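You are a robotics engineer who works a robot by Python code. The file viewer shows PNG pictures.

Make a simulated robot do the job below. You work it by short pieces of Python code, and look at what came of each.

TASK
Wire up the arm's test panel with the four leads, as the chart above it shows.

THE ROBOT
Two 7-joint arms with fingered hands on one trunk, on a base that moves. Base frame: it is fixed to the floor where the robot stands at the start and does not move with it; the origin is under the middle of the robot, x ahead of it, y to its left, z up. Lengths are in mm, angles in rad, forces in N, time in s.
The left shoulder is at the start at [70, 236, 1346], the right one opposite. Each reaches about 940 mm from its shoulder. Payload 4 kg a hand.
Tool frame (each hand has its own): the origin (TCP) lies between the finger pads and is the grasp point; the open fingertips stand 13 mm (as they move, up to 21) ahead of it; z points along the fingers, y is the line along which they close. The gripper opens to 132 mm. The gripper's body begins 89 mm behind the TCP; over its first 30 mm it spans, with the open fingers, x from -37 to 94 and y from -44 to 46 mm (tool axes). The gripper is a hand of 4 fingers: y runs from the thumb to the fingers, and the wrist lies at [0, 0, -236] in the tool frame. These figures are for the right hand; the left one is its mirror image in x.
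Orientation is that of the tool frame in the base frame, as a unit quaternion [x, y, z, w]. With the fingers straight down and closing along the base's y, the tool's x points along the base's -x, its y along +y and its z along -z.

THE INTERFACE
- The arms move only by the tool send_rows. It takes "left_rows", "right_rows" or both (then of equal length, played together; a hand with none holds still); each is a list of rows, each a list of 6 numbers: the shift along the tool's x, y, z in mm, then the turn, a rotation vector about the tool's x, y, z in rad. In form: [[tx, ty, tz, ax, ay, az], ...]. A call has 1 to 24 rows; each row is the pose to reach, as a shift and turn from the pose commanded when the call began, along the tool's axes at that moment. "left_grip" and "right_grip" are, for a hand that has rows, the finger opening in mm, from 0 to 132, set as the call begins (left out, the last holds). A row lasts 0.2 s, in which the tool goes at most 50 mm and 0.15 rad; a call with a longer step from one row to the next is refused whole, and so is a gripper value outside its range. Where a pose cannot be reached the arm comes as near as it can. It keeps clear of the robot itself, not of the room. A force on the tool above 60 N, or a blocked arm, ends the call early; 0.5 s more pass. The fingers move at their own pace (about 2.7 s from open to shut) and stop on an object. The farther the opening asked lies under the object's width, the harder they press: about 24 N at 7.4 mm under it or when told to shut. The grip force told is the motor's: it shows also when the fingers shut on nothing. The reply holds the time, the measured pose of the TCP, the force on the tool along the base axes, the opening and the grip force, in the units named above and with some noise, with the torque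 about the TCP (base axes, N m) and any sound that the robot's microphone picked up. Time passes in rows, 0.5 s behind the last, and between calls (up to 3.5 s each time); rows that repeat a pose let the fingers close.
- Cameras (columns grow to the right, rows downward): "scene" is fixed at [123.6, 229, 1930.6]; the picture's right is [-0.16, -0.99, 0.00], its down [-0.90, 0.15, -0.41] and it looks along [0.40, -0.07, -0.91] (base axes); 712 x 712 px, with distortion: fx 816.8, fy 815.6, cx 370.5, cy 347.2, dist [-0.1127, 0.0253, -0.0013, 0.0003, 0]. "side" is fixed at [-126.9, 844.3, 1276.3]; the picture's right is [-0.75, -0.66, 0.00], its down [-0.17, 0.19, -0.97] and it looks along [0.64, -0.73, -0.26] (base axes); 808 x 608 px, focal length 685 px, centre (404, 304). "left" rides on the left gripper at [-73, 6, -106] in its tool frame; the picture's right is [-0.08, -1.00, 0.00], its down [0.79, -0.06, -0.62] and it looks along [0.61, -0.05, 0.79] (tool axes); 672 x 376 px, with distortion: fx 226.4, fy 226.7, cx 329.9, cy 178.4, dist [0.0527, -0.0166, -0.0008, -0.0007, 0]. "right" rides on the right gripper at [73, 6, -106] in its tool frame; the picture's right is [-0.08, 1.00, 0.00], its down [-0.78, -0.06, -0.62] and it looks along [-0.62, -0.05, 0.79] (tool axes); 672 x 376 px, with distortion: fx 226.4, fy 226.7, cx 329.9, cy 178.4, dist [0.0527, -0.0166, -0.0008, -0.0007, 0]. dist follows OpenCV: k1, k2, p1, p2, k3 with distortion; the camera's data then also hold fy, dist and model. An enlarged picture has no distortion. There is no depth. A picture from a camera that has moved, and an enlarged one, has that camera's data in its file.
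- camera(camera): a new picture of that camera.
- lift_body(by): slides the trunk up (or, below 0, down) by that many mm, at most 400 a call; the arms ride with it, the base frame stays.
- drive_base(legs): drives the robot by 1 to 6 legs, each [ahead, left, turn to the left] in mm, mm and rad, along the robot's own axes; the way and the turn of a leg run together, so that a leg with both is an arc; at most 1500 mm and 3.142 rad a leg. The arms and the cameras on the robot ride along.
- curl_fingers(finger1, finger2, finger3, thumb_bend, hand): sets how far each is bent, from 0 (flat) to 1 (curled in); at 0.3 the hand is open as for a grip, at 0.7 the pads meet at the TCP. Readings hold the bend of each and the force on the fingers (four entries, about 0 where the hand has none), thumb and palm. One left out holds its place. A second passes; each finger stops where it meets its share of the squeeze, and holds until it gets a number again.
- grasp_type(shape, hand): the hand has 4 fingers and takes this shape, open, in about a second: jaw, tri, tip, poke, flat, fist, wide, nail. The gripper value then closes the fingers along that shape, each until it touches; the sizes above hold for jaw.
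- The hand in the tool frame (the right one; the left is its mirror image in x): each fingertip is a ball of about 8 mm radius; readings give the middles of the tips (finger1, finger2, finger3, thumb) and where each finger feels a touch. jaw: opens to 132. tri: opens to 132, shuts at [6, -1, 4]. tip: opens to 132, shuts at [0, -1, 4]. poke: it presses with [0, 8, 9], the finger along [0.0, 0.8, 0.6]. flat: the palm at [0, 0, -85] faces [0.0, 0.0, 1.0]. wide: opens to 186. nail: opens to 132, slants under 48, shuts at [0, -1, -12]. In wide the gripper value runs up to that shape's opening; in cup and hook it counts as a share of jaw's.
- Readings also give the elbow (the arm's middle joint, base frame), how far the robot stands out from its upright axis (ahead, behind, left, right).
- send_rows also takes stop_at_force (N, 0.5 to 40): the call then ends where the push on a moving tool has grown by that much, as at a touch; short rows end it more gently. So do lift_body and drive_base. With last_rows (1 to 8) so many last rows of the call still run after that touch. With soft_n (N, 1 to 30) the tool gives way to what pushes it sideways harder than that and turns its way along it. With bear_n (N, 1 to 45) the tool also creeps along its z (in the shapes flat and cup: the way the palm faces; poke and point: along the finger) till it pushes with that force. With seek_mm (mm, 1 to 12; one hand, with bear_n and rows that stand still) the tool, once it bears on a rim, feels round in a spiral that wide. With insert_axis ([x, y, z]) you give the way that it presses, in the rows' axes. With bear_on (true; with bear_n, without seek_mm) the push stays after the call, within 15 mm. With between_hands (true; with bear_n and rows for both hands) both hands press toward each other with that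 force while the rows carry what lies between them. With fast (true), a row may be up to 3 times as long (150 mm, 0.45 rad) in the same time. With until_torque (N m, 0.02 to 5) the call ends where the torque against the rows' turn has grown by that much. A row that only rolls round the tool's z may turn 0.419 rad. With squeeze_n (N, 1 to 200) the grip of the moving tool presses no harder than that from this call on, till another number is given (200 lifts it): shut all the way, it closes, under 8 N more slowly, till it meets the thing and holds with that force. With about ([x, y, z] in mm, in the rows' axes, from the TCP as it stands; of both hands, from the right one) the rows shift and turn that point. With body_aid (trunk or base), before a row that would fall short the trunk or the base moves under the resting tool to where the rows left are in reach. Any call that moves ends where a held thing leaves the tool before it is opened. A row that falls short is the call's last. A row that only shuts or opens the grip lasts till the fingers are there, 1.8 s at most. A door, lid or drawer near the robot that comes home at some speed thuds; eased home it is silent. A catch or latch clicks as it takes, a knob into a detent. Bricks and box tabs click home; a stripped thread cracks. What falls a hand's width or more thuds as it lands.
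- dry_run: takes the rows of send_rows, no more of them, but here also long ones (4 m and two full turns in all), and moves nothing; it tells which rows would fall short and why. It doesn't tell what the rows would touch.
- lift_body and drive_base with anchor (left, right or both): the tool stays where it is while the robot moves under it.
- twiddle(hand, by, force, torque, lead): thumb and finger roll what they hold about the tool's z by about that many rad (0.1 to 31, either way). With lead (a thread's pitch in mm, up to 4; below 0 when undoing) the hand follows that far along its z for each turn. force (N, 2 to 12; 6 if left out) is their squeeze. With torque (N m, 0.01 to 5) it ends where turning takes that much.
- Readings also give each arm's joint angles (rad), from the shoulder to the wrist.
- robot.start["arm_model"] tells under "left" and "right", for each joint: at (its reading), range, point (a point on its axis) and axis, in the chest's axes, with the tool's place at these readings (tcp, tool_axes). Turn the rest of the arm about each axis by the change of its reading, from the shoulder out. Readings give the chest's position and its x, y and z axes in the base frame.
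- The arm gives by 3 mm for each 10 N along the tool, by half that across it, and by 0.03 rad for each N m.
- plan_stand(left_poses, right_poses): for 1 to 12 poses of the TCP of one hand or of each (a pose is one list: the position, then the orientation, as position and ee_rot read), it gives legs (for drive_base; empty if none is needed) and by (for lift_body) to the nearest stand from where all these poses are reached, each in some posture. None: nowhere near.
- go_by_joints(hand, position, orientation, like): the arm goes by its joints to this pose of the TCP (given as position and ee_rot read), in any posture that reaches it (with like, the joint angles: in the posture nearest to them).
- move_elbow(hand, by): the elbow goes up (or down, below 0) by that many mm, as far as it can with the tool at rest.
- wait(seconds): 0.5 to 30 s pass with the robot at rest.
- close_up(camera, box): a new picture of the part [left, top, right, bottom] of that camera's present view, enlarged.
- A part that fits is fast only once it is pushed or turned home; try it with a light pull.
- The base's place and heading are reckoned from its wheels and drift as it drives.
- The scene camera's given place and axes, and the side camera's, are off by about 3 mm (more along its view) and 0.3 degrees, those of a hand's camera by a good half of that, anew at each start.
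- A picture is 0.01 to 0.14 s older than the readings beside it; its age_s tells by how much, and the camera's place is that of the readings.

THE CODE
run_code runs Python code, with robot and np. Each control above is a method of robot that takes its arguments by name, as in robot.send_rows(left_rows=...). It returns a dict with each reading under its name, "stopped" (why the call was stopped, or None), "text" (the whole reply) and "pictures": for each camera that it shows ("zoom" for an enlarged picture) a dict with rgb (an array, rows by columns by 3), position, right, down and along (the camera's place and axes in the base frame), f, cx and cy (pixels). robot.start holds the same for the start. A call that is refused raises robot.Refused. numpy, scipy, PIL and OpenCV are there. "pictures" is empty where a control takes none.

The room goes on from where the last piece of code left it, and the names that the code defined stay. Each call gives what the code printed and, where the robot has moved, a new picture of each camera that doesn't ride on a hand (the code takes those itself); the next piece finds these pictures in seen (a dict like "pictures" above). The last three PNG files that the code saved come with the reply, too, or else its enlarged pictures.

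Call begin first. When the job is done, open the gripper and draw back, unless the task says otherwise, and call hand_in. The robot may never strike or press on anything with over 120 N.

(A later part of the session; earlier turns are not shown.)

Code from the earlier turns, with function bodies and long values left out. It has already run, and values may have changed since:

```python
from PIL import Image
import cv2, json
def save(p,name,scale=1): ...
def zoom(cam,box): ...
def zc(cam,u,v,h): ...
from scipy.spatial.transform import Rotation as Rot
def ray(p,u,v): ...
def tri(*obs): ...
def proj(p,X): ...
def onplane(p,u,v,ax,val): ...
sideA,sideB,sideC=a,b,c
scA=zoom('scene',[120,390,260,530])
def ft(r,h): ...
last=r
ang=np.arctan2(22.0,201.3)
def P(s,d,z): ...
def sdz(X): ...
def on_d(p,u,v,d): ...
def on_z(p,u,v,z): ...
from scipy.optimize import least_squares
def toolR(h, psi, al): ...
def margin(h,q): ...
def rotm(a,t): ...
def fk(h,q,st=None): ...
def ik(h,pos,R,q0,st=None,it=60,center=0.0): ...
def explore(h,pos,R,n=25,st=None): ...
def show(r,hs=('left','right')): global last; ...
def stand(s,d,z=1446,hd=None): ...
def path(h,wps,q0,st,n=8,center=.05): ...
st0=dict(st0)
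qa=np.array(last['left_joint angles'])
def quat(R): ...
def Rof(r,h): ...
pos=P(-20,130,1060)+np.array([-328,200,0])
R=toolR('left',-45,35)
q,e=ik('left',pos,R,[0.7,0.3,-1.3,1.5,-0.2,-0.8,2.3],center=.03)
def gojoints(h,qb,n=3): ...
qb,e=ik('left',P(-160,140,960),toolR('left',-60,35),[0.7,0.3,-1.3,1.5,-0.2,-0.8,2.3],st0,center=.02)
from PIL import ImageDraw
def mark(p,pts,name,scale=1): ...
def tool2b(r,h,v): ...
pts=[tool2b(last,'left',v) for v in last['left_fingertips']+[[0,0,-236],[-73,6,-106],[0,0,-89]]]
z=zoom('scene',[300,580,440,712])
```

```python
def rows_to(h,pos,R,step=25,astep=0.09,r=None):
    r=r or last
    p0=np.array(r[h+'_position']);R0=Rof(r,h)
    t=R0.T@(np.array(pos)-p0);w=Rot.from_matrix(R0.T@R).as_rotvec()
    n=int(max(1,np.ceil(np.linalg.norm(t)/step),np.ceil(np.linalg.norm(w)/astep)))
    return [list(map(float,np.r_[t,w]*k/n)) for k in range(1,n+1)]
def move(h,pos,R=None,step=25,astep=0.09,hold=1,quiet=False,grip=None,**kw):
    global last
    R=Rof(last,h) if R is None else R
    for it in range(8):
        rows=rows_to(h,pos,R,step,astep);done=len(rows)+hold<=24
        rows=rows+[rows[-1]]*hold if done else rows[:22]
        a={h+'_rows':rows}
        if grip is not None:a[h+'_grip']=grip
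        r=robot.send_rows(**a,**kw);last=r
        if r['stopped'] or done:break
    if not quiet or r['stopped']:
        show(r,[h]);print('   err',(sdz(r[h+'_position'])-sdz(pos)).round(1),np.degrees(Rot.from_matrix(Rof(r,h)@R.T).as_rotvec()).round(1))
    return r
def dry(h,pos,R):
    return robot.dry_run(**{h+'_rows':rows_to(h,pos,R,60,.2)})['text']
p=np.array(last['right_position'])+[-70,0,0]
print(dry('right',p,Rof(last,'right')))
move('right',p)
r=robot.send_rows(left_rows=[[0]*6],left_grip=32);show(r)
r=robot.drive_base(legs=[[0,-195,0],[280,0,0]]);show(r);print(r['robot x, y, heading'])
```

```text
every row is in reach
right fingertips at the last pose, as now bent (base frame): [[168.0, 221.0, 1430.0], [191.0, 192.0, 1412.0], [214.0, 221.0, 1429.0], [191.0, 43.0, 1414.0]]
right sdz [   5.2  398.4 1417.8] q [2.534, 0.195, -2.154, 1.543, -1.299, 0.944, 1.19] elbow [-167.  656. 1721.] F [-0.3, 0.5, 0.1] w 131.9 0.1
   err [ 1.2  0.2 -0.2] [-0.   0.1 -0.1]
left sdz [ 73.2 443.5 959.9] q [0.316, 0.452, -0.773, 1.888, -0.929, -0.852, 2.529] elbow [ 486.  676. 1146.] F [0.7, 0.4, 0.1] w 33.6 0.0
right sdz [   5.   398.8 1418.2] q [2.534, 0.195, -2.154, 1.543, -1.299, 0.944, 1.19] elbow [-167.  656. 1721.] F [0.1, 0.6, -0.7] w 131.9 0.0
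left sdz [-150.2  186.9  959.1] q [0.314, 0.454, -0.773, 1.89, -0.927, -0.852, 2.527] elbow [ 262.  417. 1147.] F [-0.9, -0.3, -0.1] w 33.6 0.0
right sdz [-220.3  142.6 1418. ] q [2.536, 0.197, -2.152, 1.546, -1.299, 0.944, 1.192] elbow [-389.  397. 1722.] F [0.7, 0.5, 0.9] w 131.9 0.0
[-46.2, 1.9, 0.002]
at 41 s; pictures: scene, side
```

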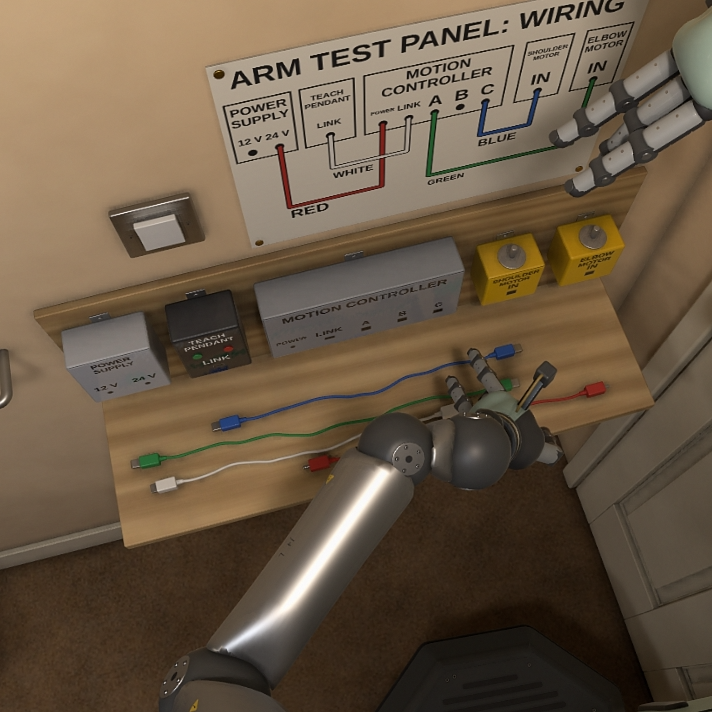

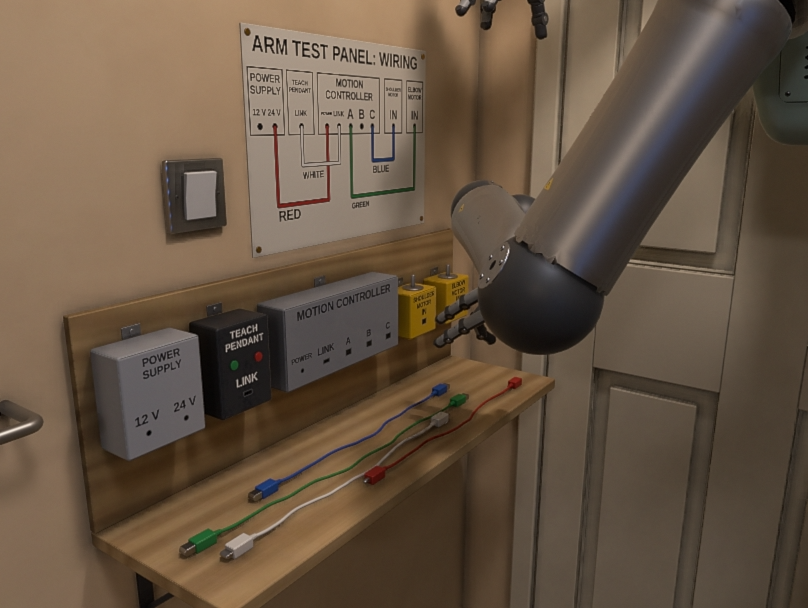

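```python
r=robot.drive_base(legs=[[40,0,0]]);show(r);print(r['robot x, y, heading'])
BOX={'PS':([270,-56,915],[376,0,1042]),'TP':([160,-56,915],[244,2,1033]),'MC':([-131,-56,914],[131,0,1033]),'SH':([-250,-56,913],[-165,0,1020]),'EL':([-367,-56,913],[-282,0,1020]),
     'board':([-397,-70,800],[394,-55,1074]),'wall':([-900,-200,0],[1500,-64,2500]),'shelf':([-394,-60,790],[394,172,812]),'side':([-900,-100,0],[-478,2000,2500]),'knob':([-490,120,1020],[-425,180,1085]),
     'switch':([160,-64,1110],[270,-48,1220]),'handle':([440,-64,960],[900,30,1040])}
def spheres(h,q,st=None,w=30):
    T,A,pts,_=fk(h,q,st);sg=1 if h=='right' else -1;out=[]
    def cap(n,a,b,r_,k=4):
        for t in np.linspace(0,1,k): out.append((n,a+(b-a)*t,r_))
    tl=lambda v:T+A@np.array([sg*v[0],v[1],v[2]],float)
    cap('upper',pts[2],pts[3],58);cap('fore',pts[3],pts[4],50,6);cap('wrist',pts[4],pts[5],50,2);cap('neck',pts[5],tl([0,0,-160]),48,3)
    cap('palm',tl([0,0,-115]),tl([0,0,-125]),47,2);cap('cam',tl([78,6,-110]),tl([78,6,-112]),19,1)
    return out
def clear(h,q,st=None,n=3):
    res=[]
    for nm,X,r_ in spheres(h,q,st):
        x=sdz(X)
        for b,(lo,hi) in BOX.items():
            res.append((round(float(np.linalg.norm(x-np.clip(x,lo,hi))-r_)),nm,b))
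    res.sort();o=[];seen_=set()
    for t in res:
        if t[1] not in seen_: o.append(t);seen_.add(t[1])
    return o[:n]
print(clear('left',last['left_joint angles']),clear('right',last['right_joint angles']))
views=[]
def cam(h,box=None):
    return robot.camera(camera=h)['pictures'][h] if box is None else zoom(h,box)
print(dry('left',P(-200,140,960),toolR('left',0,60)))
move('left',P(-200,140,960),toolR('left',0,60));print(clear('left',last['left_joint angles']))
p=cam('left');save(p,'a.png',1.5)
```

```text
left sdz [-153.8  140.1  957.6] q [0.316, 0.454, -0.773, 1.887, -0.927, -0.85, 2.527] elbow [ 256.  378. 1146.] F [-0.6, -0.1, -0.6] w 33.6 0.0
right sdz [-224.4   94.3 1414.8] q [2.534, 0.194, -2.155, 1.541, -1.299, 0.944, 1.189] elbow [-395.  356. 1720.] F [0.4, 0.2, 0.3] w 131.9 0.0
[-7.2, 2.5, -0.001]
[(130, 'palm', 'MC'), (132, 'cam', 'MC'), (149, 'neck', 'MC')] [(24, 'upper', 'side'), (32, 'fore', 'side'), (112, 'wrist', 'wall')]
every row is in reach
left fingertips at the last pose, as now bent (base frame): [[456.0, 46.0, 988.0], [468.0, -32.0, 959.0], [434.0, 43.0, 948.0], [472.0, -82.0, 960.0]]
left sdz [-200.9  144.7  961.5] q [0.162, -0.061, -1.389, 1.454, 1.471, -0.665, 1.616] elbow [  78.  456. 1105.] F [-0.2, -0.4, -0.6] w 33.6 0.1
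   err [-0.9  4.7  1.5] [ 0.2 -0.1  0.3]
[(174, 'palm', 'shelf'), (195, 'cam', 'SH'), (199, 'neck', 'knob')]
at 46 s; pictures: scene, side, a.png
```

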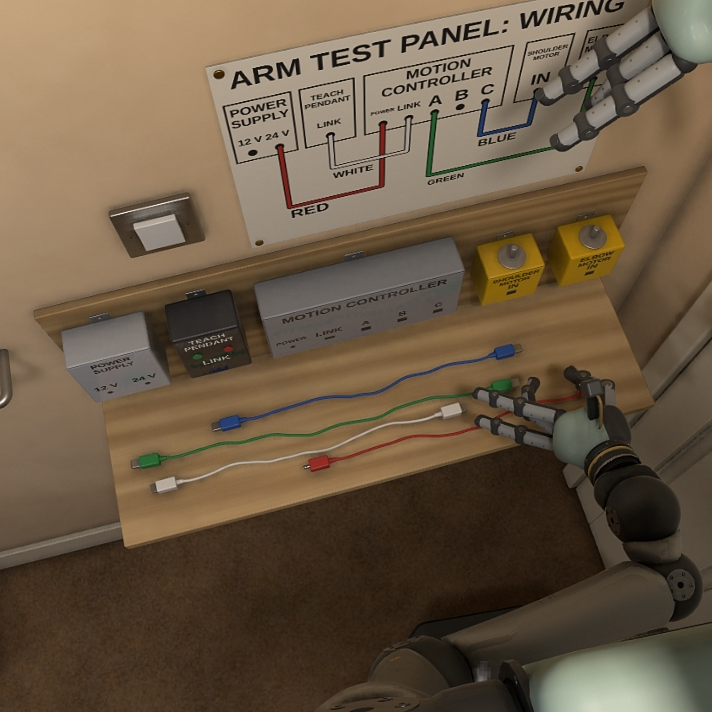

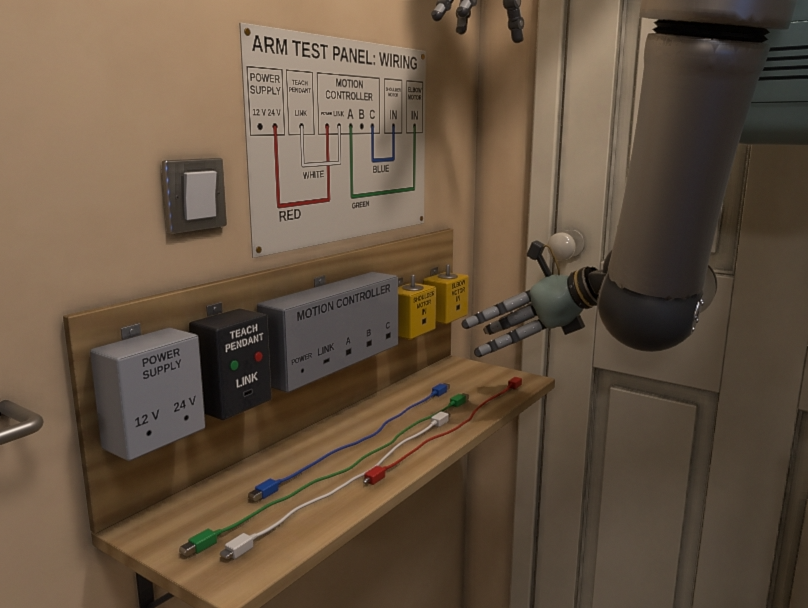

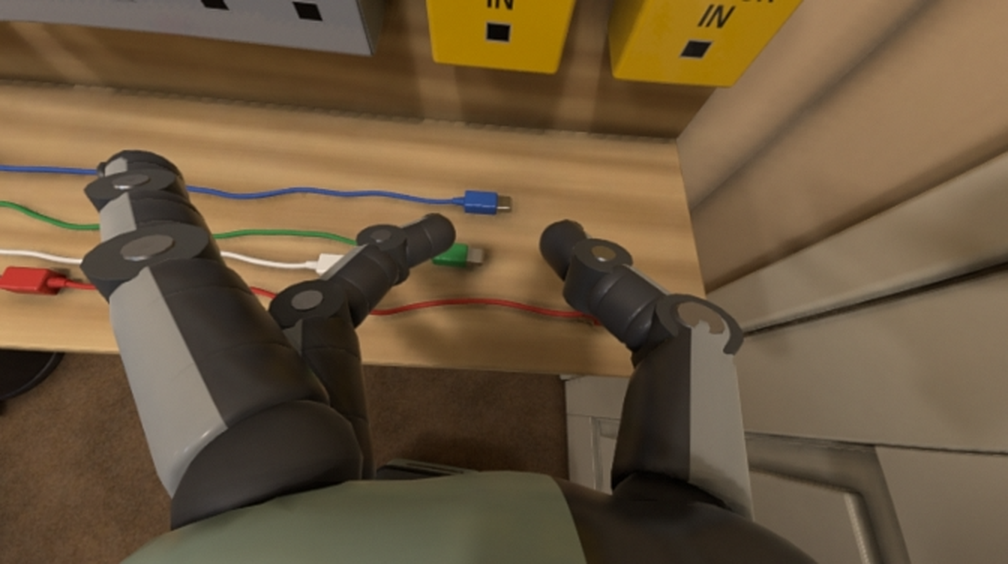

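```python
SOCK={'24V':297.2,'TP':201.3,'POWER':101,'LINK':50.5,'A':0,'B':-50.5,'C':-101,'SH':-207.6,'EL':-324.6}
def blob(z,uv=None,thr=None):
    g=cv2.GaussianBlur(z['rgb'].max(2),(0,0),1).astype(float);H,W=g.shape
    uv=(W/2,H/2) if uv is None else uv
    t=thr or (np.percentile(g,.3)+0.45*(np.median(g)-np.percentile(g,.3)))
    n,lab,stt,cen=cv2.connectedComponentsWithStats((g<t).astype(np.uint8));best=None
    for i in range(1,n):
        if stt[i,4]<60:continue
        c=max(cv2.findContours((lab==i).astype(np.uint8),cv2.RETR_EXTERNAL,cv2.CHAIN_APPROX_NONE)[0],key=len)
        sol=stt[i,4]/max(1,cv2.contourArea(cv2.convexHull(c)))
        if sol<.9:continue
        dd=np.hypot(*(cen[i]-uv))
        if best is None or dd<best[0]:best=(dd,cen[i],stt[i,4])
    return best
def zoom_at(c,X,half=28):
    p=cam(c) if c in('left','right') else (robot.start['pictures'][c])
    u,v=proj(p,X);H,W=p['rgb'].shape[:2];hw=half*W/H
    if not(3<u<W-3 and 3<v<H-3):return None
    u=np.clip(u,hw,W-hw);v=np.clip(v,half,H-half)
    return zoom(c,[u-hw,v-half,u+hw,v+half])
obs={k:[] for k in SOCK};tiles=[]
def look_sockets(h,names):
    for n in names:
        X=P(SOCK[n],0,938);z=zoom_at(h,X,31)
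        if z is None:continue
        b=blob(z,proj(z,X))
        if b is None:continue
        obs[n].append((z,*b[1]));im=z['rgb'].copy();cv2.drawMarker(im,tuple(int(round(x)) for x in b[1]),(0,255,255),cv2.MARKER_CROSS,30,2);cv2.drawMarker(im,tuple(int(round(x)) for x in proj(z,X)),(255,0,0),cv2.MARKER_CROSS,30,2)
        tiles.append(cv2.resize(im,(336,188),interpolation=cv2.INTER_AREA))
def sheet(tiles,name,cols=4):
    t=list(tiles)+[np.zeros_like(tiles[0])]*((-len(tiles))%cols)
    save(np.vstack([np.hstack(t[i:i+cols]) for i in range(0,len(t),cols)]),name)
R35=toolR('left',0,35)
for s,d,z in [(-200,100,930),(-290,90,880),(-290,50,950),(-150,55,950),(-120,90,880)]:
    move('left',P(s,d,z),R35,hold=3);print(clear('left',last['left_joint angles']))
    look_sockets('left',['EL','SH','C','B'])
sheet(tiles,'a.png')
for n in ['EL','SH','C','B']:
    if len(obs[n])>1: X,e=tri(*obs[n]);print(n,sdz(X),e)
```

```text
left sdz [-199.2   98.7  931.4] q [0.271, -0.091, -1.115, 1.442, 1.199, -1.171, 1.588] elbow [  68.  414. 1119.] F [-0.7, -0.9, -0.3] w 33.6 0.2
   err [ 0.8 -1.3  1.4] [-0.  -0.1 -0.5]
[(92, 'cam', 'SH'), (120, 'palm', 'SH'), (150, 'neck', 'SH')]
left sdz [-289.8   90.5  879.7] q [0.522, -0.162, -1.367, 1.073, 0.431, -1.248, 2.625] elbow [  32.  346. 1153.] F [0.4, -0.4, 0.9] w 33.6 0.1
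   err [ 0.2  0.5 -0.3] [ 0.1 -0.1  0.2]
[(75, 'cam', 'EL'), (85, 'neck', 'knob'), (91, 'palm', 'knob')]
left sdz [-291.7   49.   947.9] q [0.593, -0.148, -1.258, 1.185, 0.41, -1.363, 2.524] elbow [  34.  324. 1170.] F [-1.3, -0.3, 0.2] w 33.6 0.1
   err [-1.7 -1.  -2.1] [ 0.1 -0.1  0.2]
[(64, 'cam', 'EL'), (74, 'palm', 'EL'), (85, 'neck', 'knob')]
left sdz [-149.5   54.2  950.1] q [0.464, 0.241, -1.175, 1.644, 0.403, -1.408, 2.452] elbow [ 177.  341. 1144.] F [-0.5, -0.5, -0.2] w 33.6 0.1
   err [ 0.5 -0.8  0.1] [-0.2  0.1  0.2]
[(59, 'cam', 'MC'), (78, 'palm', 'MC'), (110, 'neck', 'MC')]
left sdz [-119.3   90.2  879.6] q [0.389, 0.319, -1.267, 1.602, 0.44, -1.258, 2.522] elbow [ 203.  368. 1136.] F [0.1, -0.4, -0.4] w 33.6 0.1
   err [ 0.7  0.2 -0.4] [-0.3  0.1 -0.4]
[(72, 'cam', 'MC'), (111, 'palm', 'MC'), (136, 'neck', 'MC')]
EL [-223.95   41.26  987.  ] [80.34, 27.84, 101.41]
SH [-197.31    1.85  945.89] [0.28, 0.28]
at 56 s; pictures: scene, side, a.png
```

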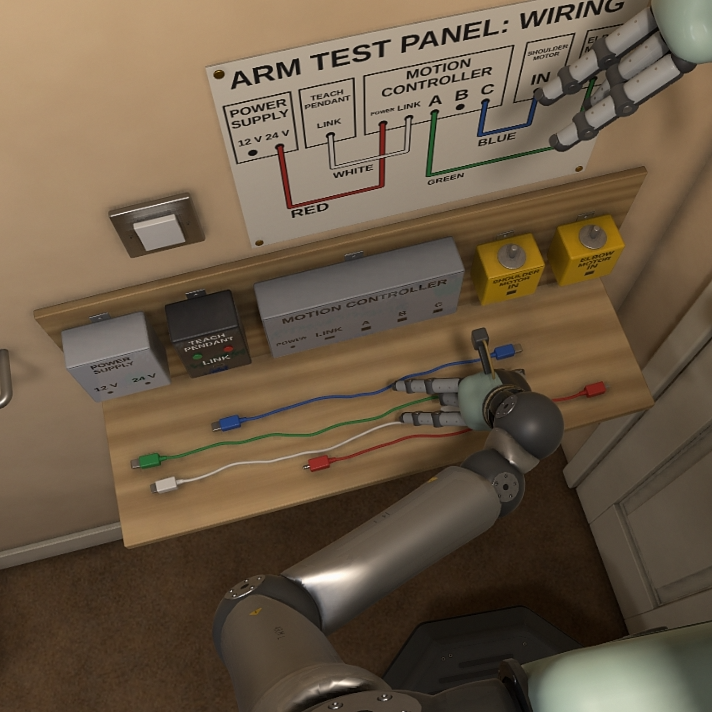

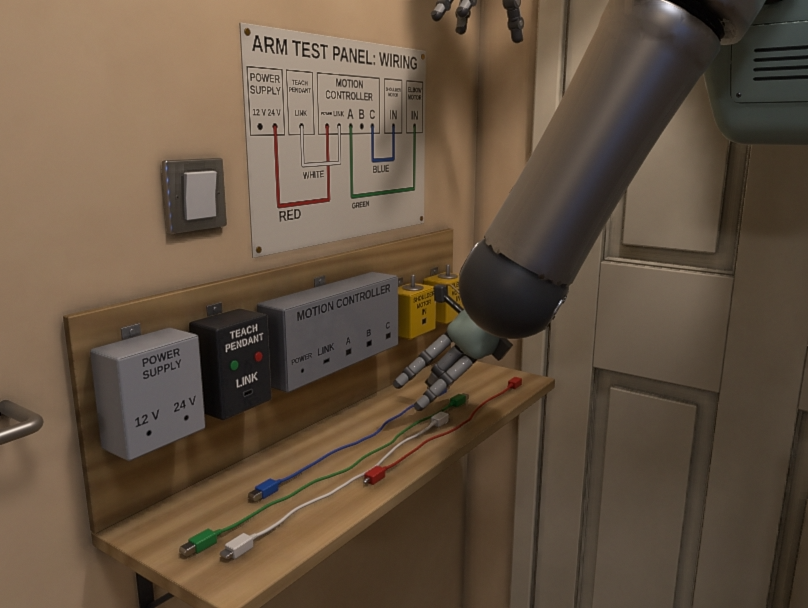

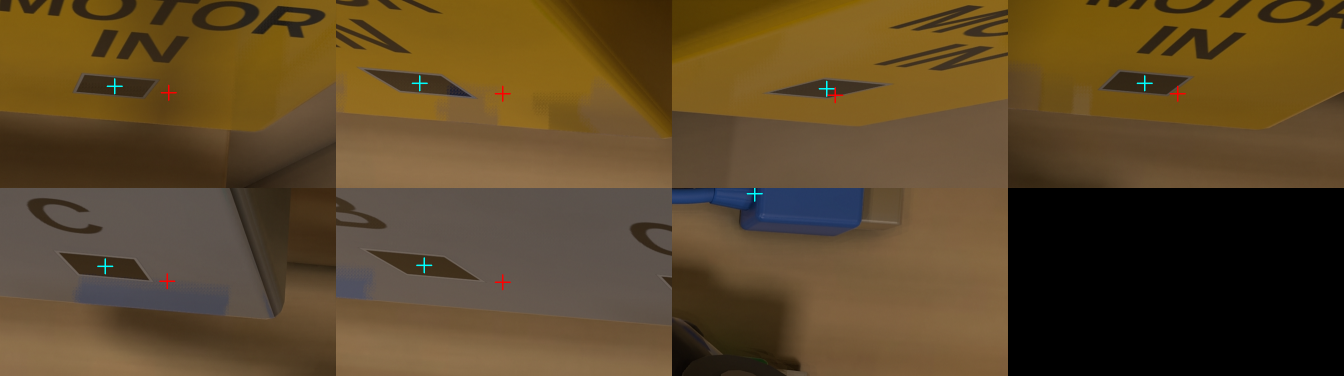

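```python
obs['EL']=obs['EL'][:2];tiles=[]
def look_sockets(h,names):
    p=cam(h)
    for n in names:
        X=P(SOCK[n]+OFF[0],OFF[1],938+OFF[2])
        c=X-p['position']
        if c@p['along']<.5*np.linalg.norm(c):continue
        u,v=proj(p,X)
        if not(40<u<630 and 12<v<135):continue
        z=zoom_at(h,X,31)
        b=blob(z,proj(z,X))
        if b is None or b[0]>90:continue
        obs[n].append((z,*b[1]));im=z['rgb'].copy();cv2.drawMarker(im,tuple(int(round(x)) for x in b[1]),(0,255,255),cv2.MARKER_CROSS,30,2);cv2.drawMarker(im,tuple(int(round(x)) for x in proj(z,X)),(255,0,0),cv2.MARKER_CROSS,30,2)
        tiles.append(cv2.resize(im,(336,188),interpolation=cv2.INTER_AREA))
OFF=np.array([9,0,5.])
for s,d,z,al in [(-100,70,930,55),(-20,70,930,55),(-180,70,930,55),(-290,70,930,55),(-260,45,900,55),(-160,45,900,55),(-60,45,900,55),(-60,40,950,35),(-200,35,940,35),(-310,35,940,35)]:
    move('left',P(s,d,z),toolR('left',0,al),hold=3,quiet=True);print(sdz(last['left_position']),last['left_joint angles'],clear('left',last['left_joint angles'],n=1))
    look_sockets('left',['EL','SH','C','B','A','LINK'])
sheet(tiles,'a.png',5)
for n in obs:
    if len(obs[n])>1: X,e=tri(*obs[n]);print(n,sdz(X),e)
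```

```text
[-101.58   69.25  930.6 ] [0.791, 0.309, -2.009, 1.592, 1.182, -1.307, 2.489] [(102, 'cam', 'MC')]
[-18.71  70.85 929.3 ] [0.787, 0.524, -2.033, 1.737, 1.189, -1.196, 2.501] [(104, 'cam', 'MC')]
[-180.36   71.82  931.3 ] [0.747, 0.115, -1.932, 1.407, 1.1, -1.335, 2.505] [(107, 'cam', 'SH')]
[-290.36   68.65  931.  ] [0.663, -0.173, -1.773, 1.054, 0.864, -1.265, 2.594] [(88, 'neck', 'knob')]
[-260.17   44.83  898.4 ] [0.618, -0.115, -1.703, 1.005, 0.799, -1.129, 2.62] [(75, 'cam', 'SH')]
[-158.03   45.14  900.  ] [0.606, 0.166, -1.712, 1.326, 0.96, -1.129, 2.478] [(74, 'cam', 'SH')]
[-61.3   44.72 899.7 ] [0.593, 0.426, -1.723, 1.541, 0.979, -1.065, 2.482] [(76, 'cam', 'MC')]
[-61.28  39.39 951.7 ] [0.319, 0.405, -0.941, 1.789, 0.197, -1.34, 2.466] [(51, 'cam', 'MC')]
[-200.38   37.79  938.7 ] [0.534, 0.105, -1.194, 1.447, 0.291, -1.37, 2.569] [(50, 'cam', 'SH')]
[-309.3    34.31  940.4 ] [0.63, -0.208, -1.232, 1.049, 0.272, -1.302, 2.635] [(48, 'cam', 'EL')]
LINK [ 55.     3.18 946.8 ] [0.65, 0.73, 1.34]
A [  6.48   3.07 946.66] [0.24, 0.47, 0.98, 0.76]
B [-42.9    2.27 945.96] [1.13, 0.42, 0.79, 0.76, 0.78, 0.91]
C [-93.24   2.16 945.78] [1.33, 0.85, 0.59, 0.34, 1.02, 1.0, 1.17]
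SH [-197.53    2.73  945.99] [0.51, 1.12, 0.31, 0.81, 0.79, 1.78, 0.83, 1.0, 1.25, 0.21, 2.23]
EL [-312.73    2.41  944.95] [0.6, 0.98, 0.81, 1.13, 0.43, 0.19]
at 74 s; pictures: scene, side, a.png
```

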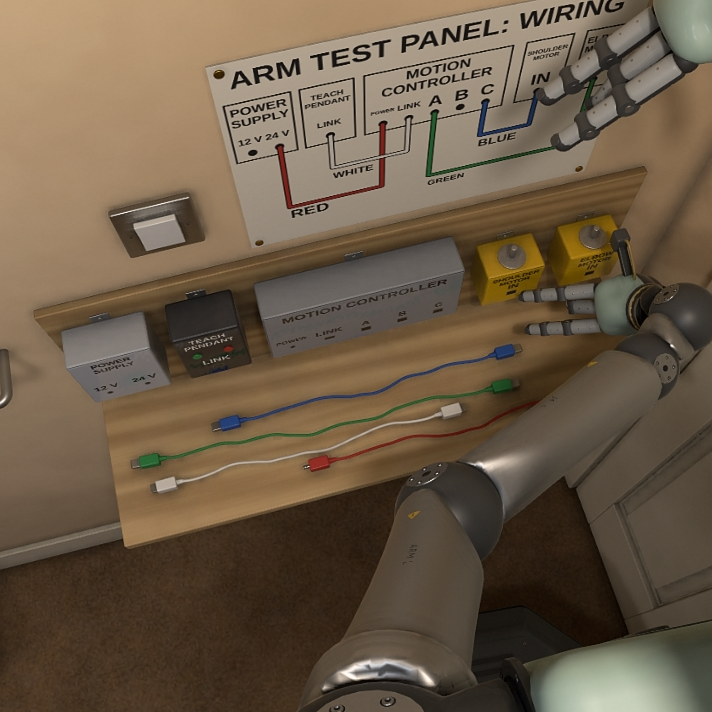

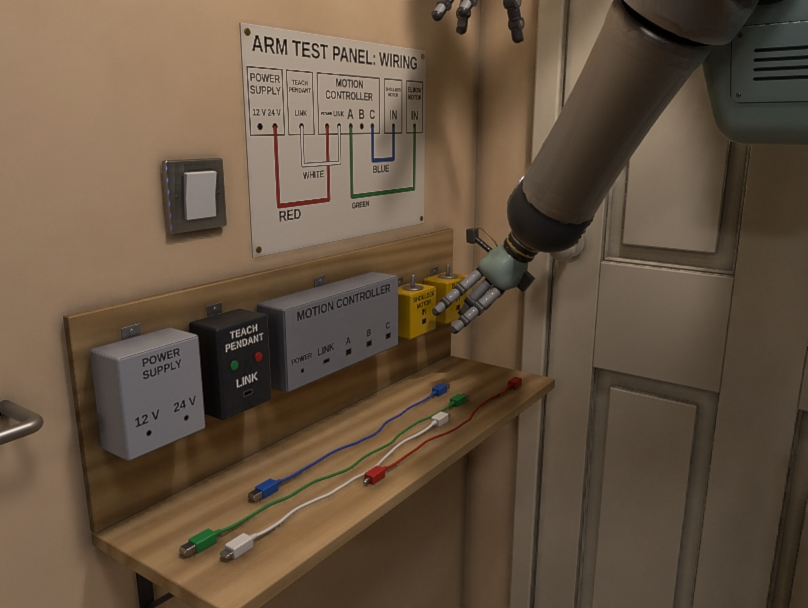

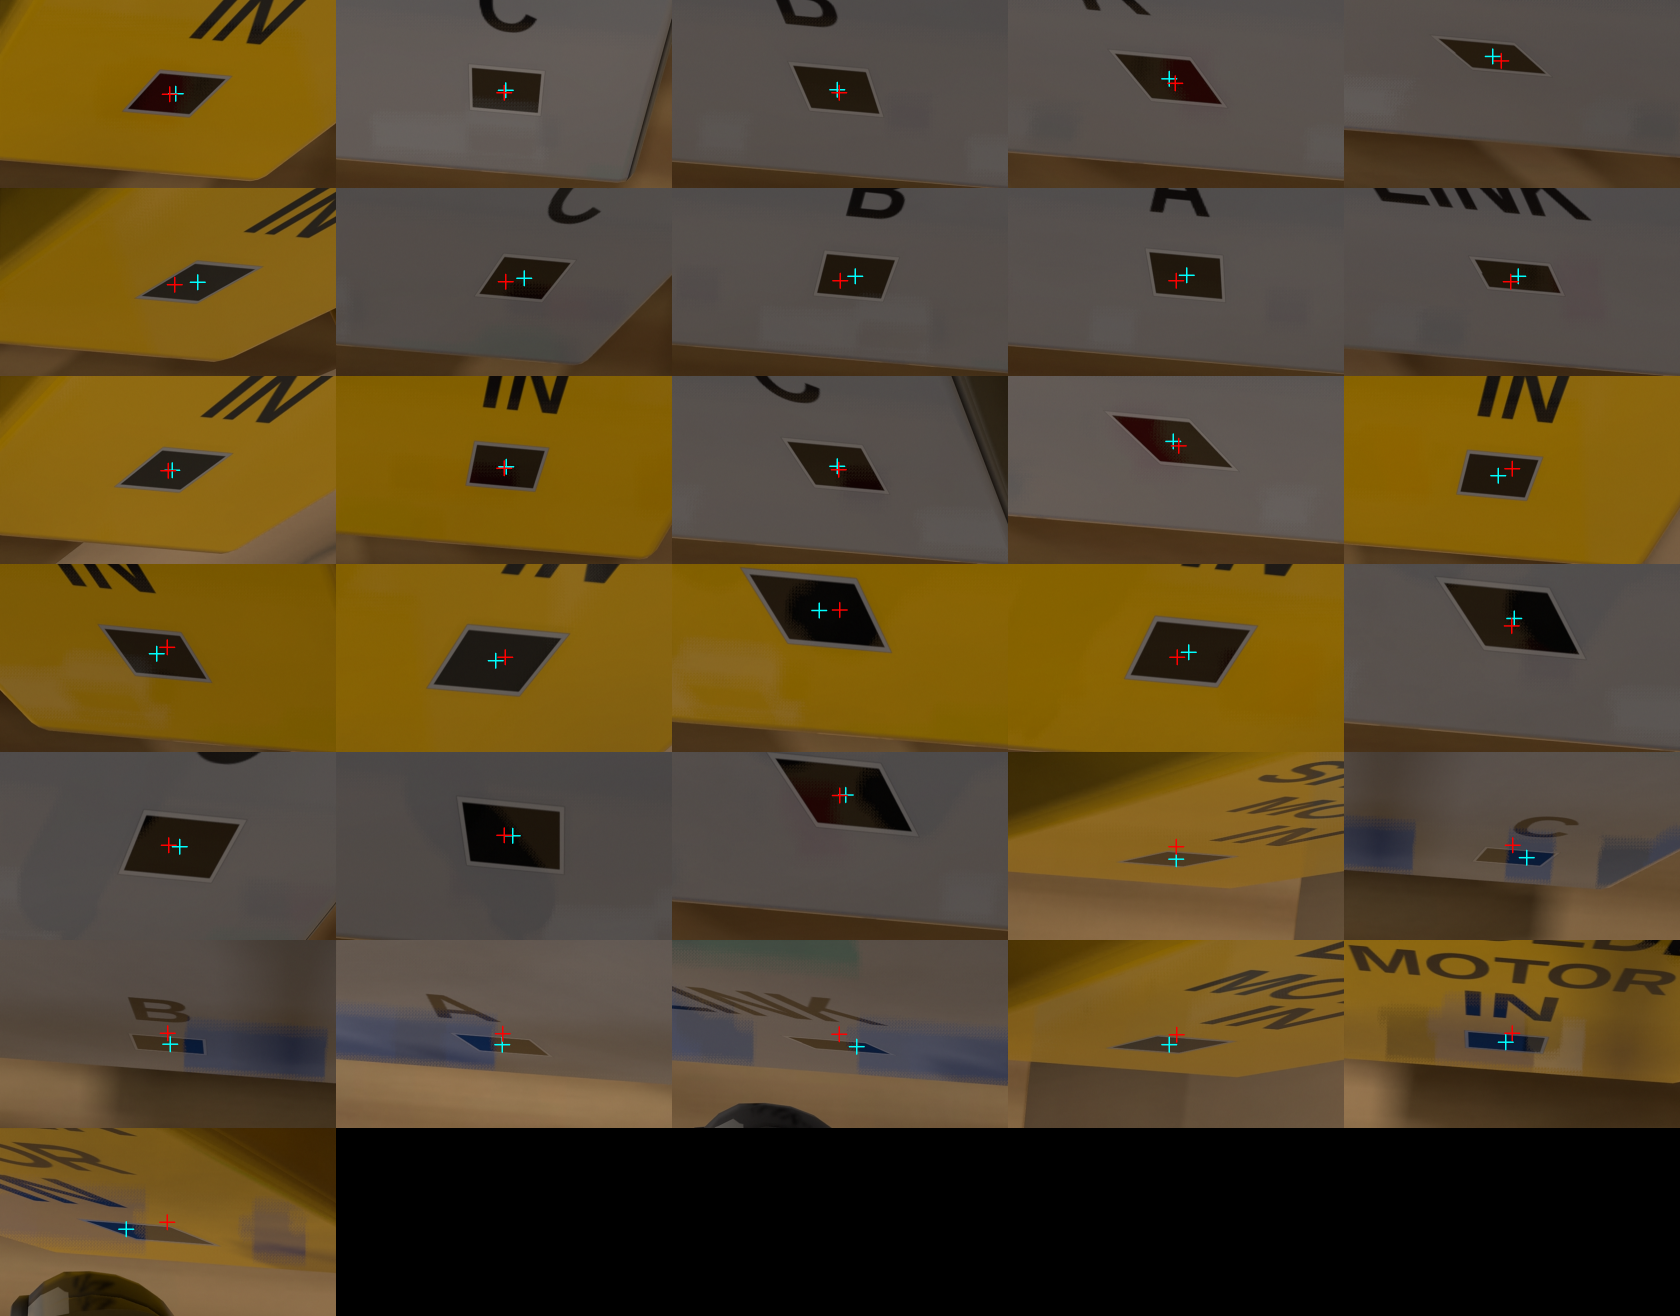

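```python
for k,(lo,hi) in list(BOX.items()):
    f=lambda v:[v[0]*.988+6.5,v[1]+2.5,v[2]+8]
    BOX[k]=(f(lo),f(hi))
KS={'LINK':56.2,'A':6.5,'B':-43.2,'C':-93.2,'SH':-197.5,'EL':-312.7};ZS=946.0;DS=2.5
_sph=spheres
def spheres(h,q,st=None):
    out=_sph(h,q,st);T,A,pts,_=fk(h,q,st)
    for x in(-23,23):
        for t in np.linspace(0,1,6): out.append(('spare',T+A@(np.array([x,35,-85])*(1-t)+np.array([x,101,-11])*t),11-3*t))
    return out
def st_(h='left'): print('   clear',clear(h,last[h+'_joint angles'],n=4))
move('left',P(-290,110,930),R35,quiet=True)
RR=toolR('left',-90,35)
print(dry('left',P(-170,150,890),RR))
move('left',P(-230,140,900),toolR('left',-45,35));st_()
move('left',P(-170,140,880),RR);st_()
move('left',P(-170,92,858),RR,hold=3);st_()
p=cam('left');save(p,'a.png',1.5)
```

```text
every row is in reach
left fingertips at the last pose, as now bent (base frame): [[560.0, -28.0, 913.0], [480.0, -28.0, 886.0], [555.0, 10.0, 887.0], [430.0, -32.0, 888.0]]
left sdz [-230.7  141.2  900.7] q [0.288, 0.258, -1.012, 1.663, -0.264, -0.998, 2.265] elbow [ 186.  392. 1123.] F [0.5, -0.7, -0.3] w 33.6 0.1
   err [-0.7  1.2  0.7] [-0.3  0.2  0.2]
   clear [(52, 'spare', 'SH'), (117, 'cam', 'SH'), (131, 'palm', 'shelf'), (157, 'neck', 'SH')]
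left sdz [-169.4  140.5  879.5] q [0.487, 0.384, -0.888, 1.436, -1.005, -0.435, 2.007] elbow [ 224.  329. 1164.] F [-0.6, -0.4, -0.3] w 33.6 0.0
   err [ 0.6  0.5 -0.5] [-0.2  0.1 -0.1]
   clear [(32, 'spare', 'SH'), (91, 'neck', 'MC'), (92, 'palm', 'MC'), (93, 'wrist', 'MC')]
left sdz [-169.7   91.3  858.5] q [0.585, 0.302, -0.901, 1.168, -0.986, -0.353, 1.885] elbow [ 193.  300. 1176.] F [1.0, 0.0, -0.1] w 33.6 0.1
   err [ 0.3 -0.7  0.5] [0.3 0.1 0.2]
   clear [(12, 'spare', 'SH'), (42, 'neck', 'MC'), (42, 'wrist', 'MC'), (43, 'palm', 'MC')]
at 82 s; pictures: scene, side, a.png
```

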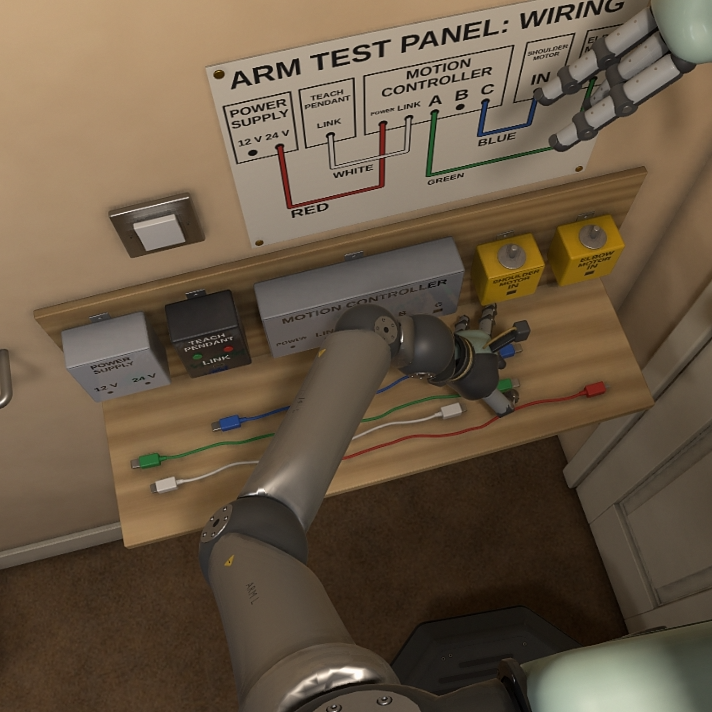

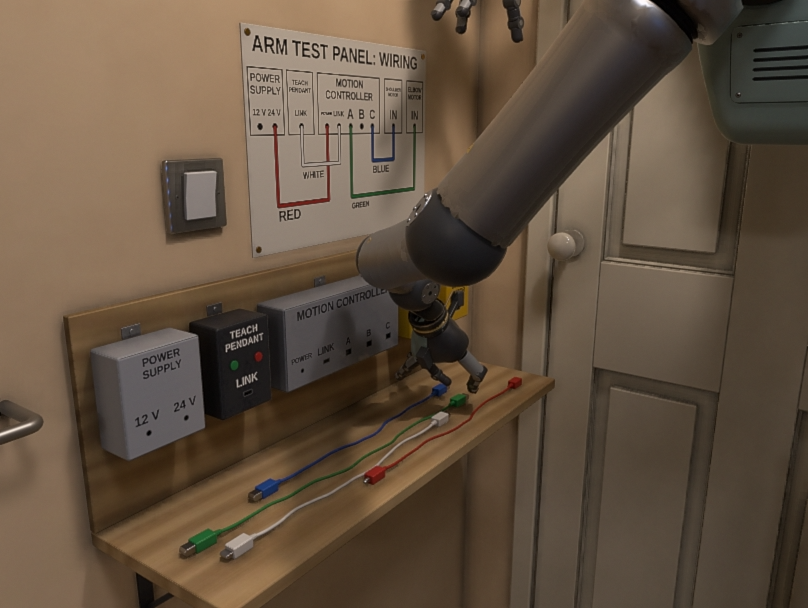

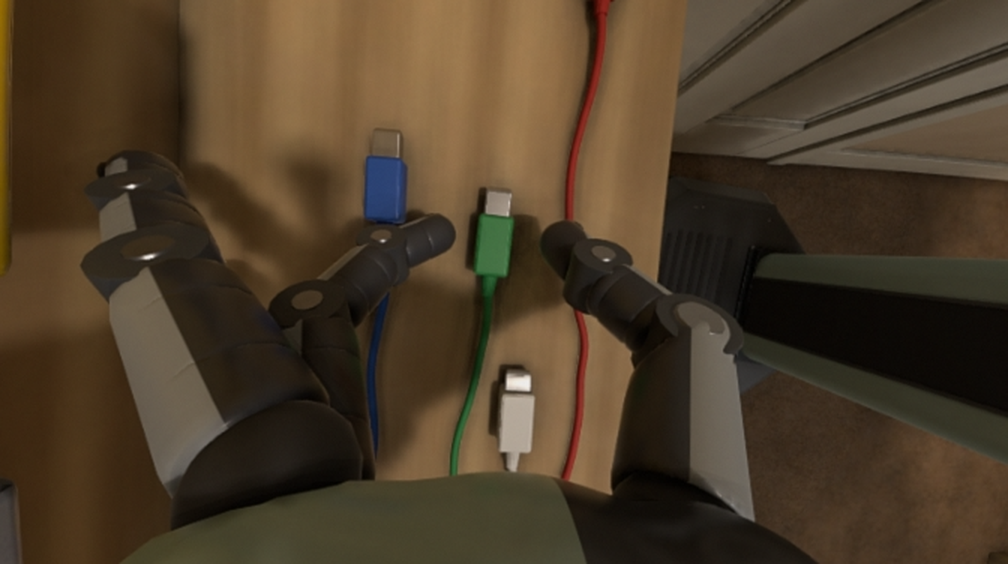

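```python
G=P(-172,91,828);gv=[]
gv.append(zoom_at('left',G,45))
move('left',P(-130,95,858),RR,hold=3,quiet=True);gv.append(zoom_at('left',G,45))
move('left',P(-125,140,858),RR,hold=3,quiet=True);gv.append(zoom_at('left',G,45))
for z,n in zip(gv,'abc'): save(z,n+'.png',1.5)
```

```text
at 84 s; pictures: scene, side, a.png, b.png, c.png
```

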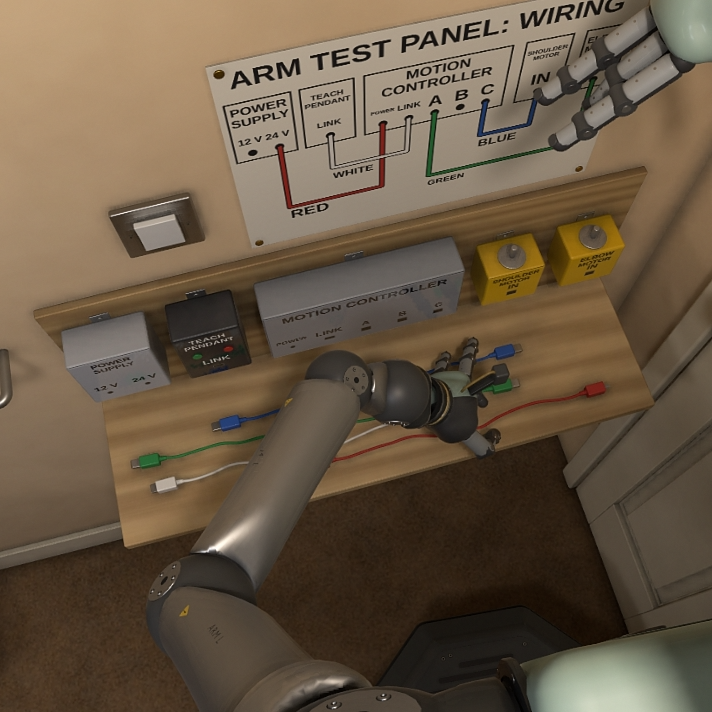

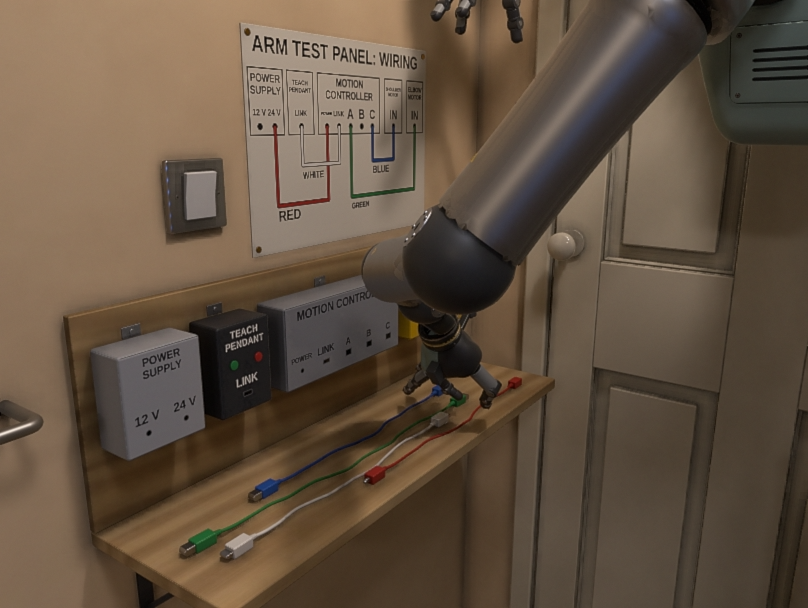

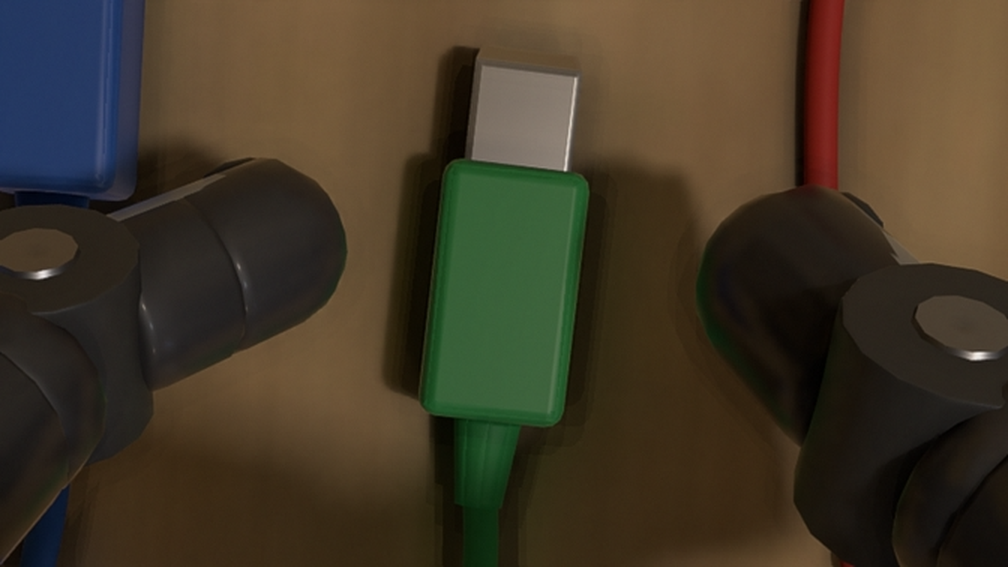

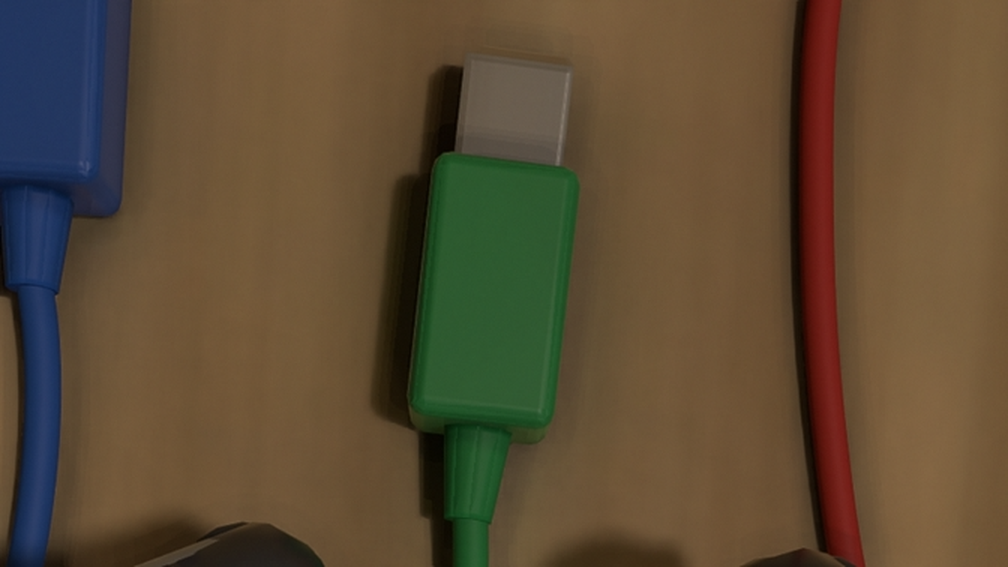

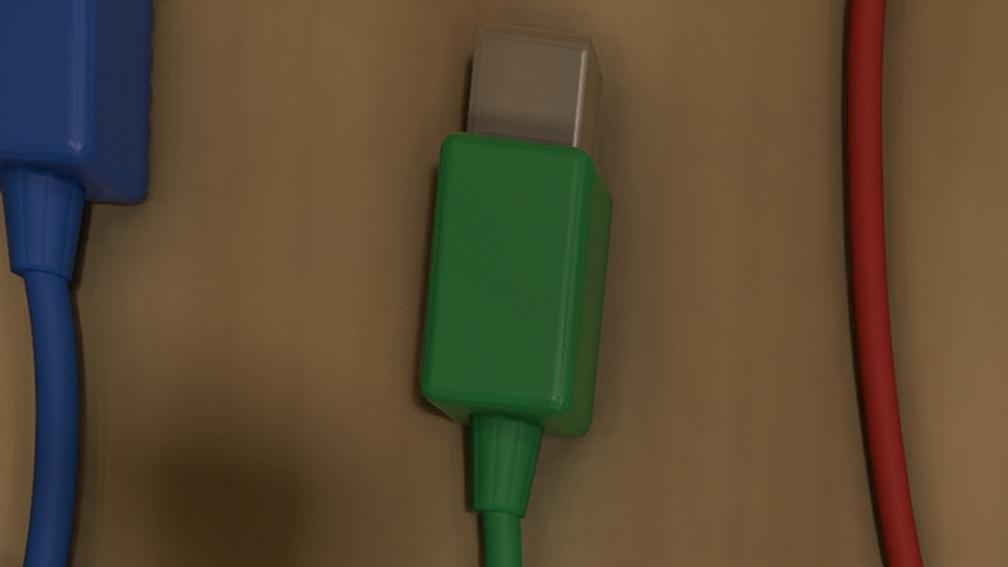

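```python
def cmask(rgb,col):
    f=cv2.GaussianBlur(rgb.astype(np.float32),(0,0),0.8)+2;r_,g,b=f[...,0],f[...,1],f[...,2]
    if col=='green':m=g>1.2*r_
    elif col=='blue':m=b>1.35*r_
    elif col=='red':m=r_>2.3*g
    else:m=(b>0.76*r_)&(f.min(2)>62)&(b<1.15*r_)&(g<1.1*r_)
    return cv2.morphologyEx(m.astype(np.uint8),cv2.MORPH_OPEN,np.ones((3,3)))
def projs(p,X):
    B=np.array([p['right'],p['down'],p['along']]).T;c=np.linalg.solve(B,(X-p['position']).T).T
    return np.c_[p['f']*c[:,0]/c[:,2]+p['cx'],p['f']*c[:,1]/c[:,2]+p['cy']],c[:,2]
SG=np.array([[i,j,k] for i in(-1,1) for j in(-1,1) for k in(-1,1)],float)
def plugR(psi,pitch=0,roll=0):
    # x along the plug to its tip, y left, z up; pitch + = tip up
    return Rot.from_euler('ZYX',[ang+np.radians(psi),-np.radians(pitch),np.radians(roll)]).as_matrix()
def sd_hull(pts,H):
    a=H;b=np.roll(H,-1,0);e=b-a;w=pts[:,None]-a[None]
    t=np.clip((w*e).sum(2)/(e*e).sum(1),0,1);d=np.linalg.norm(w-t[...,None]*e,axis=2).min(1)
    cr=e[None,:,0]*w[...,1]-e[None,:,1]*w[...,0];ins=(cr>0).all(1)|(cr<0).all(1)
    return np.where(ins,-d,d)
def sil(p,c,R,dims,rr=1.6):
    uv,dep=projs(p,c+(SG*(np.array(dims)/2-rr))@R.T);H=uv[cv2.convexHull(uv.astype(np.float32),returnPoints=False).ravel()]
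    return H,p['f']/dep.mean()
def contour(p,col,c):
    m=cmask(p['rgb'],col);n,lab,stt,cen=cv2.connectedComponentsWithStats(m)
    u,v=proj(p,c);sc_=p['f']/np.linalg.norm(c-p['position'])
    yy,xx=np.mgrid[:m.shape[0],:m.shape[1]];near=(xx-u)**2+(yy-v)**2<(12*sc_)**2
    i=np.bincount(lab[near&(lab>0)]).argmax()
    cc=max(cv2.findContours((lab==i).astype(np.uint8),cv2.RETR_EXTERNAL,cv2.CHAIN_APPROX_NONE)[0],key=len)[:,0].astype(float)
    return cc[np.hypot(cc[:,0]-u,cc[:,1]-v)<26*sc_][::2]
DIM=np.array([27.,16,14])
def fitplug(views,col,x0,free,dims=None,conts=None):
    # x = s,d,z,psi,pitch,roll,L,W,H
    x=np.r_[x0,DIM if dims is None else dims].astype(float);free=list(free)
    cs=conts or [contour(p,col,P(*x[:3])) for p in views]
    def res(y):
        xx=x.copy();xx[free]=y;out=[]
        for p,cc in zip(views,cs):
            H,k=sil(p,P(*xx[:3]),plugR(*xx[3:6]),xx[6:9]);out.append((sd_hull(cc,H)+.5)/k-1.6)
        return np.concatenate(out)
    for fs in(2,.6,.2):
        s=least_squares(res,x[free],loss='cauchy',f_scale=fs);x[free]=s.x
    e=res(x[free]);return x,round(float(np.median(np.abs(e))),2),round(float((np.abs(e)<.4).mean()),2)
def drawplug(p,x,tip=(12,12,10),scale=1):
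    im=cv2.resize(p['rgb'],None,fx=scale,fy=scale,interpolation=cv2.INTER_CUBIC);R=plugR(*x[3:6]);c=P(*x[:3])
    for cc,dm,co in[(c,x[6:9],(0,255,255)),(c+R[:,0]*(x[6]/2+tip[0]/2),tip,(255,255,0))]:
        uv,_=projs(p,cc+(SG*np.array(dm)/2)@R.T);uv=(uv+.5)*scale-.5
        for i in range(8):
            for j in range(i):
                if np.abs(SG[i]-SG[j]).sum()==2: cv2.line(im,tuple((uv[i]*16).astype(int).tolist()),tuple((uv[j]*16).astype(int).tolist()),co,1,cv2.LINE_AA,4)
    return im
x,e,fr=fitplug(gv,'green',[-172,91,827,-90,0,0],[0,1,2,3,6,7,8]);print(x,e,fr)
for z in gv: print(fitplug([z],'green',x[:6],[0,1,3],x[6:]))
xs,e,fr=fitplug([sideA,scA],'green',[335.7,62.7,820,90,0,0],[0,1,2,3,6,7,8]);print(xs,e,fr)
save(np.vstack([drawplug(z,x) for z in gv]),'a.png');save(drawplug(sideA,xs),'b.png')
```

```text
[-169.36   91.15  822.04  -92.52    0.      0.     32.3    16.65   12.29] 0.57 0.48
(array([-169.03,   91.15,  822.04,  -92.45,    0.  ,    0.  ,   32.3 ,   16.65,   12.29]), 0.09, 0.7)
(array([-169.47,   89.9 ,  822.04,  -92.6 ,    0.  ,    0.  ,   32.3 ,   16.65,   12.29]), 0.1, 0.71)
(array([-171.32,   91.27,  822.04,  -92.49,    0.  ,    0.  ,   32.3 ,   16.65,   12.29]), 0.09, 0.67)
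[335.96  62.92 820.94  87.11   0.     0.    28.6   15.77  13.67] 0.1 0.69
at 84 s; pictures: a.png, b.png
```

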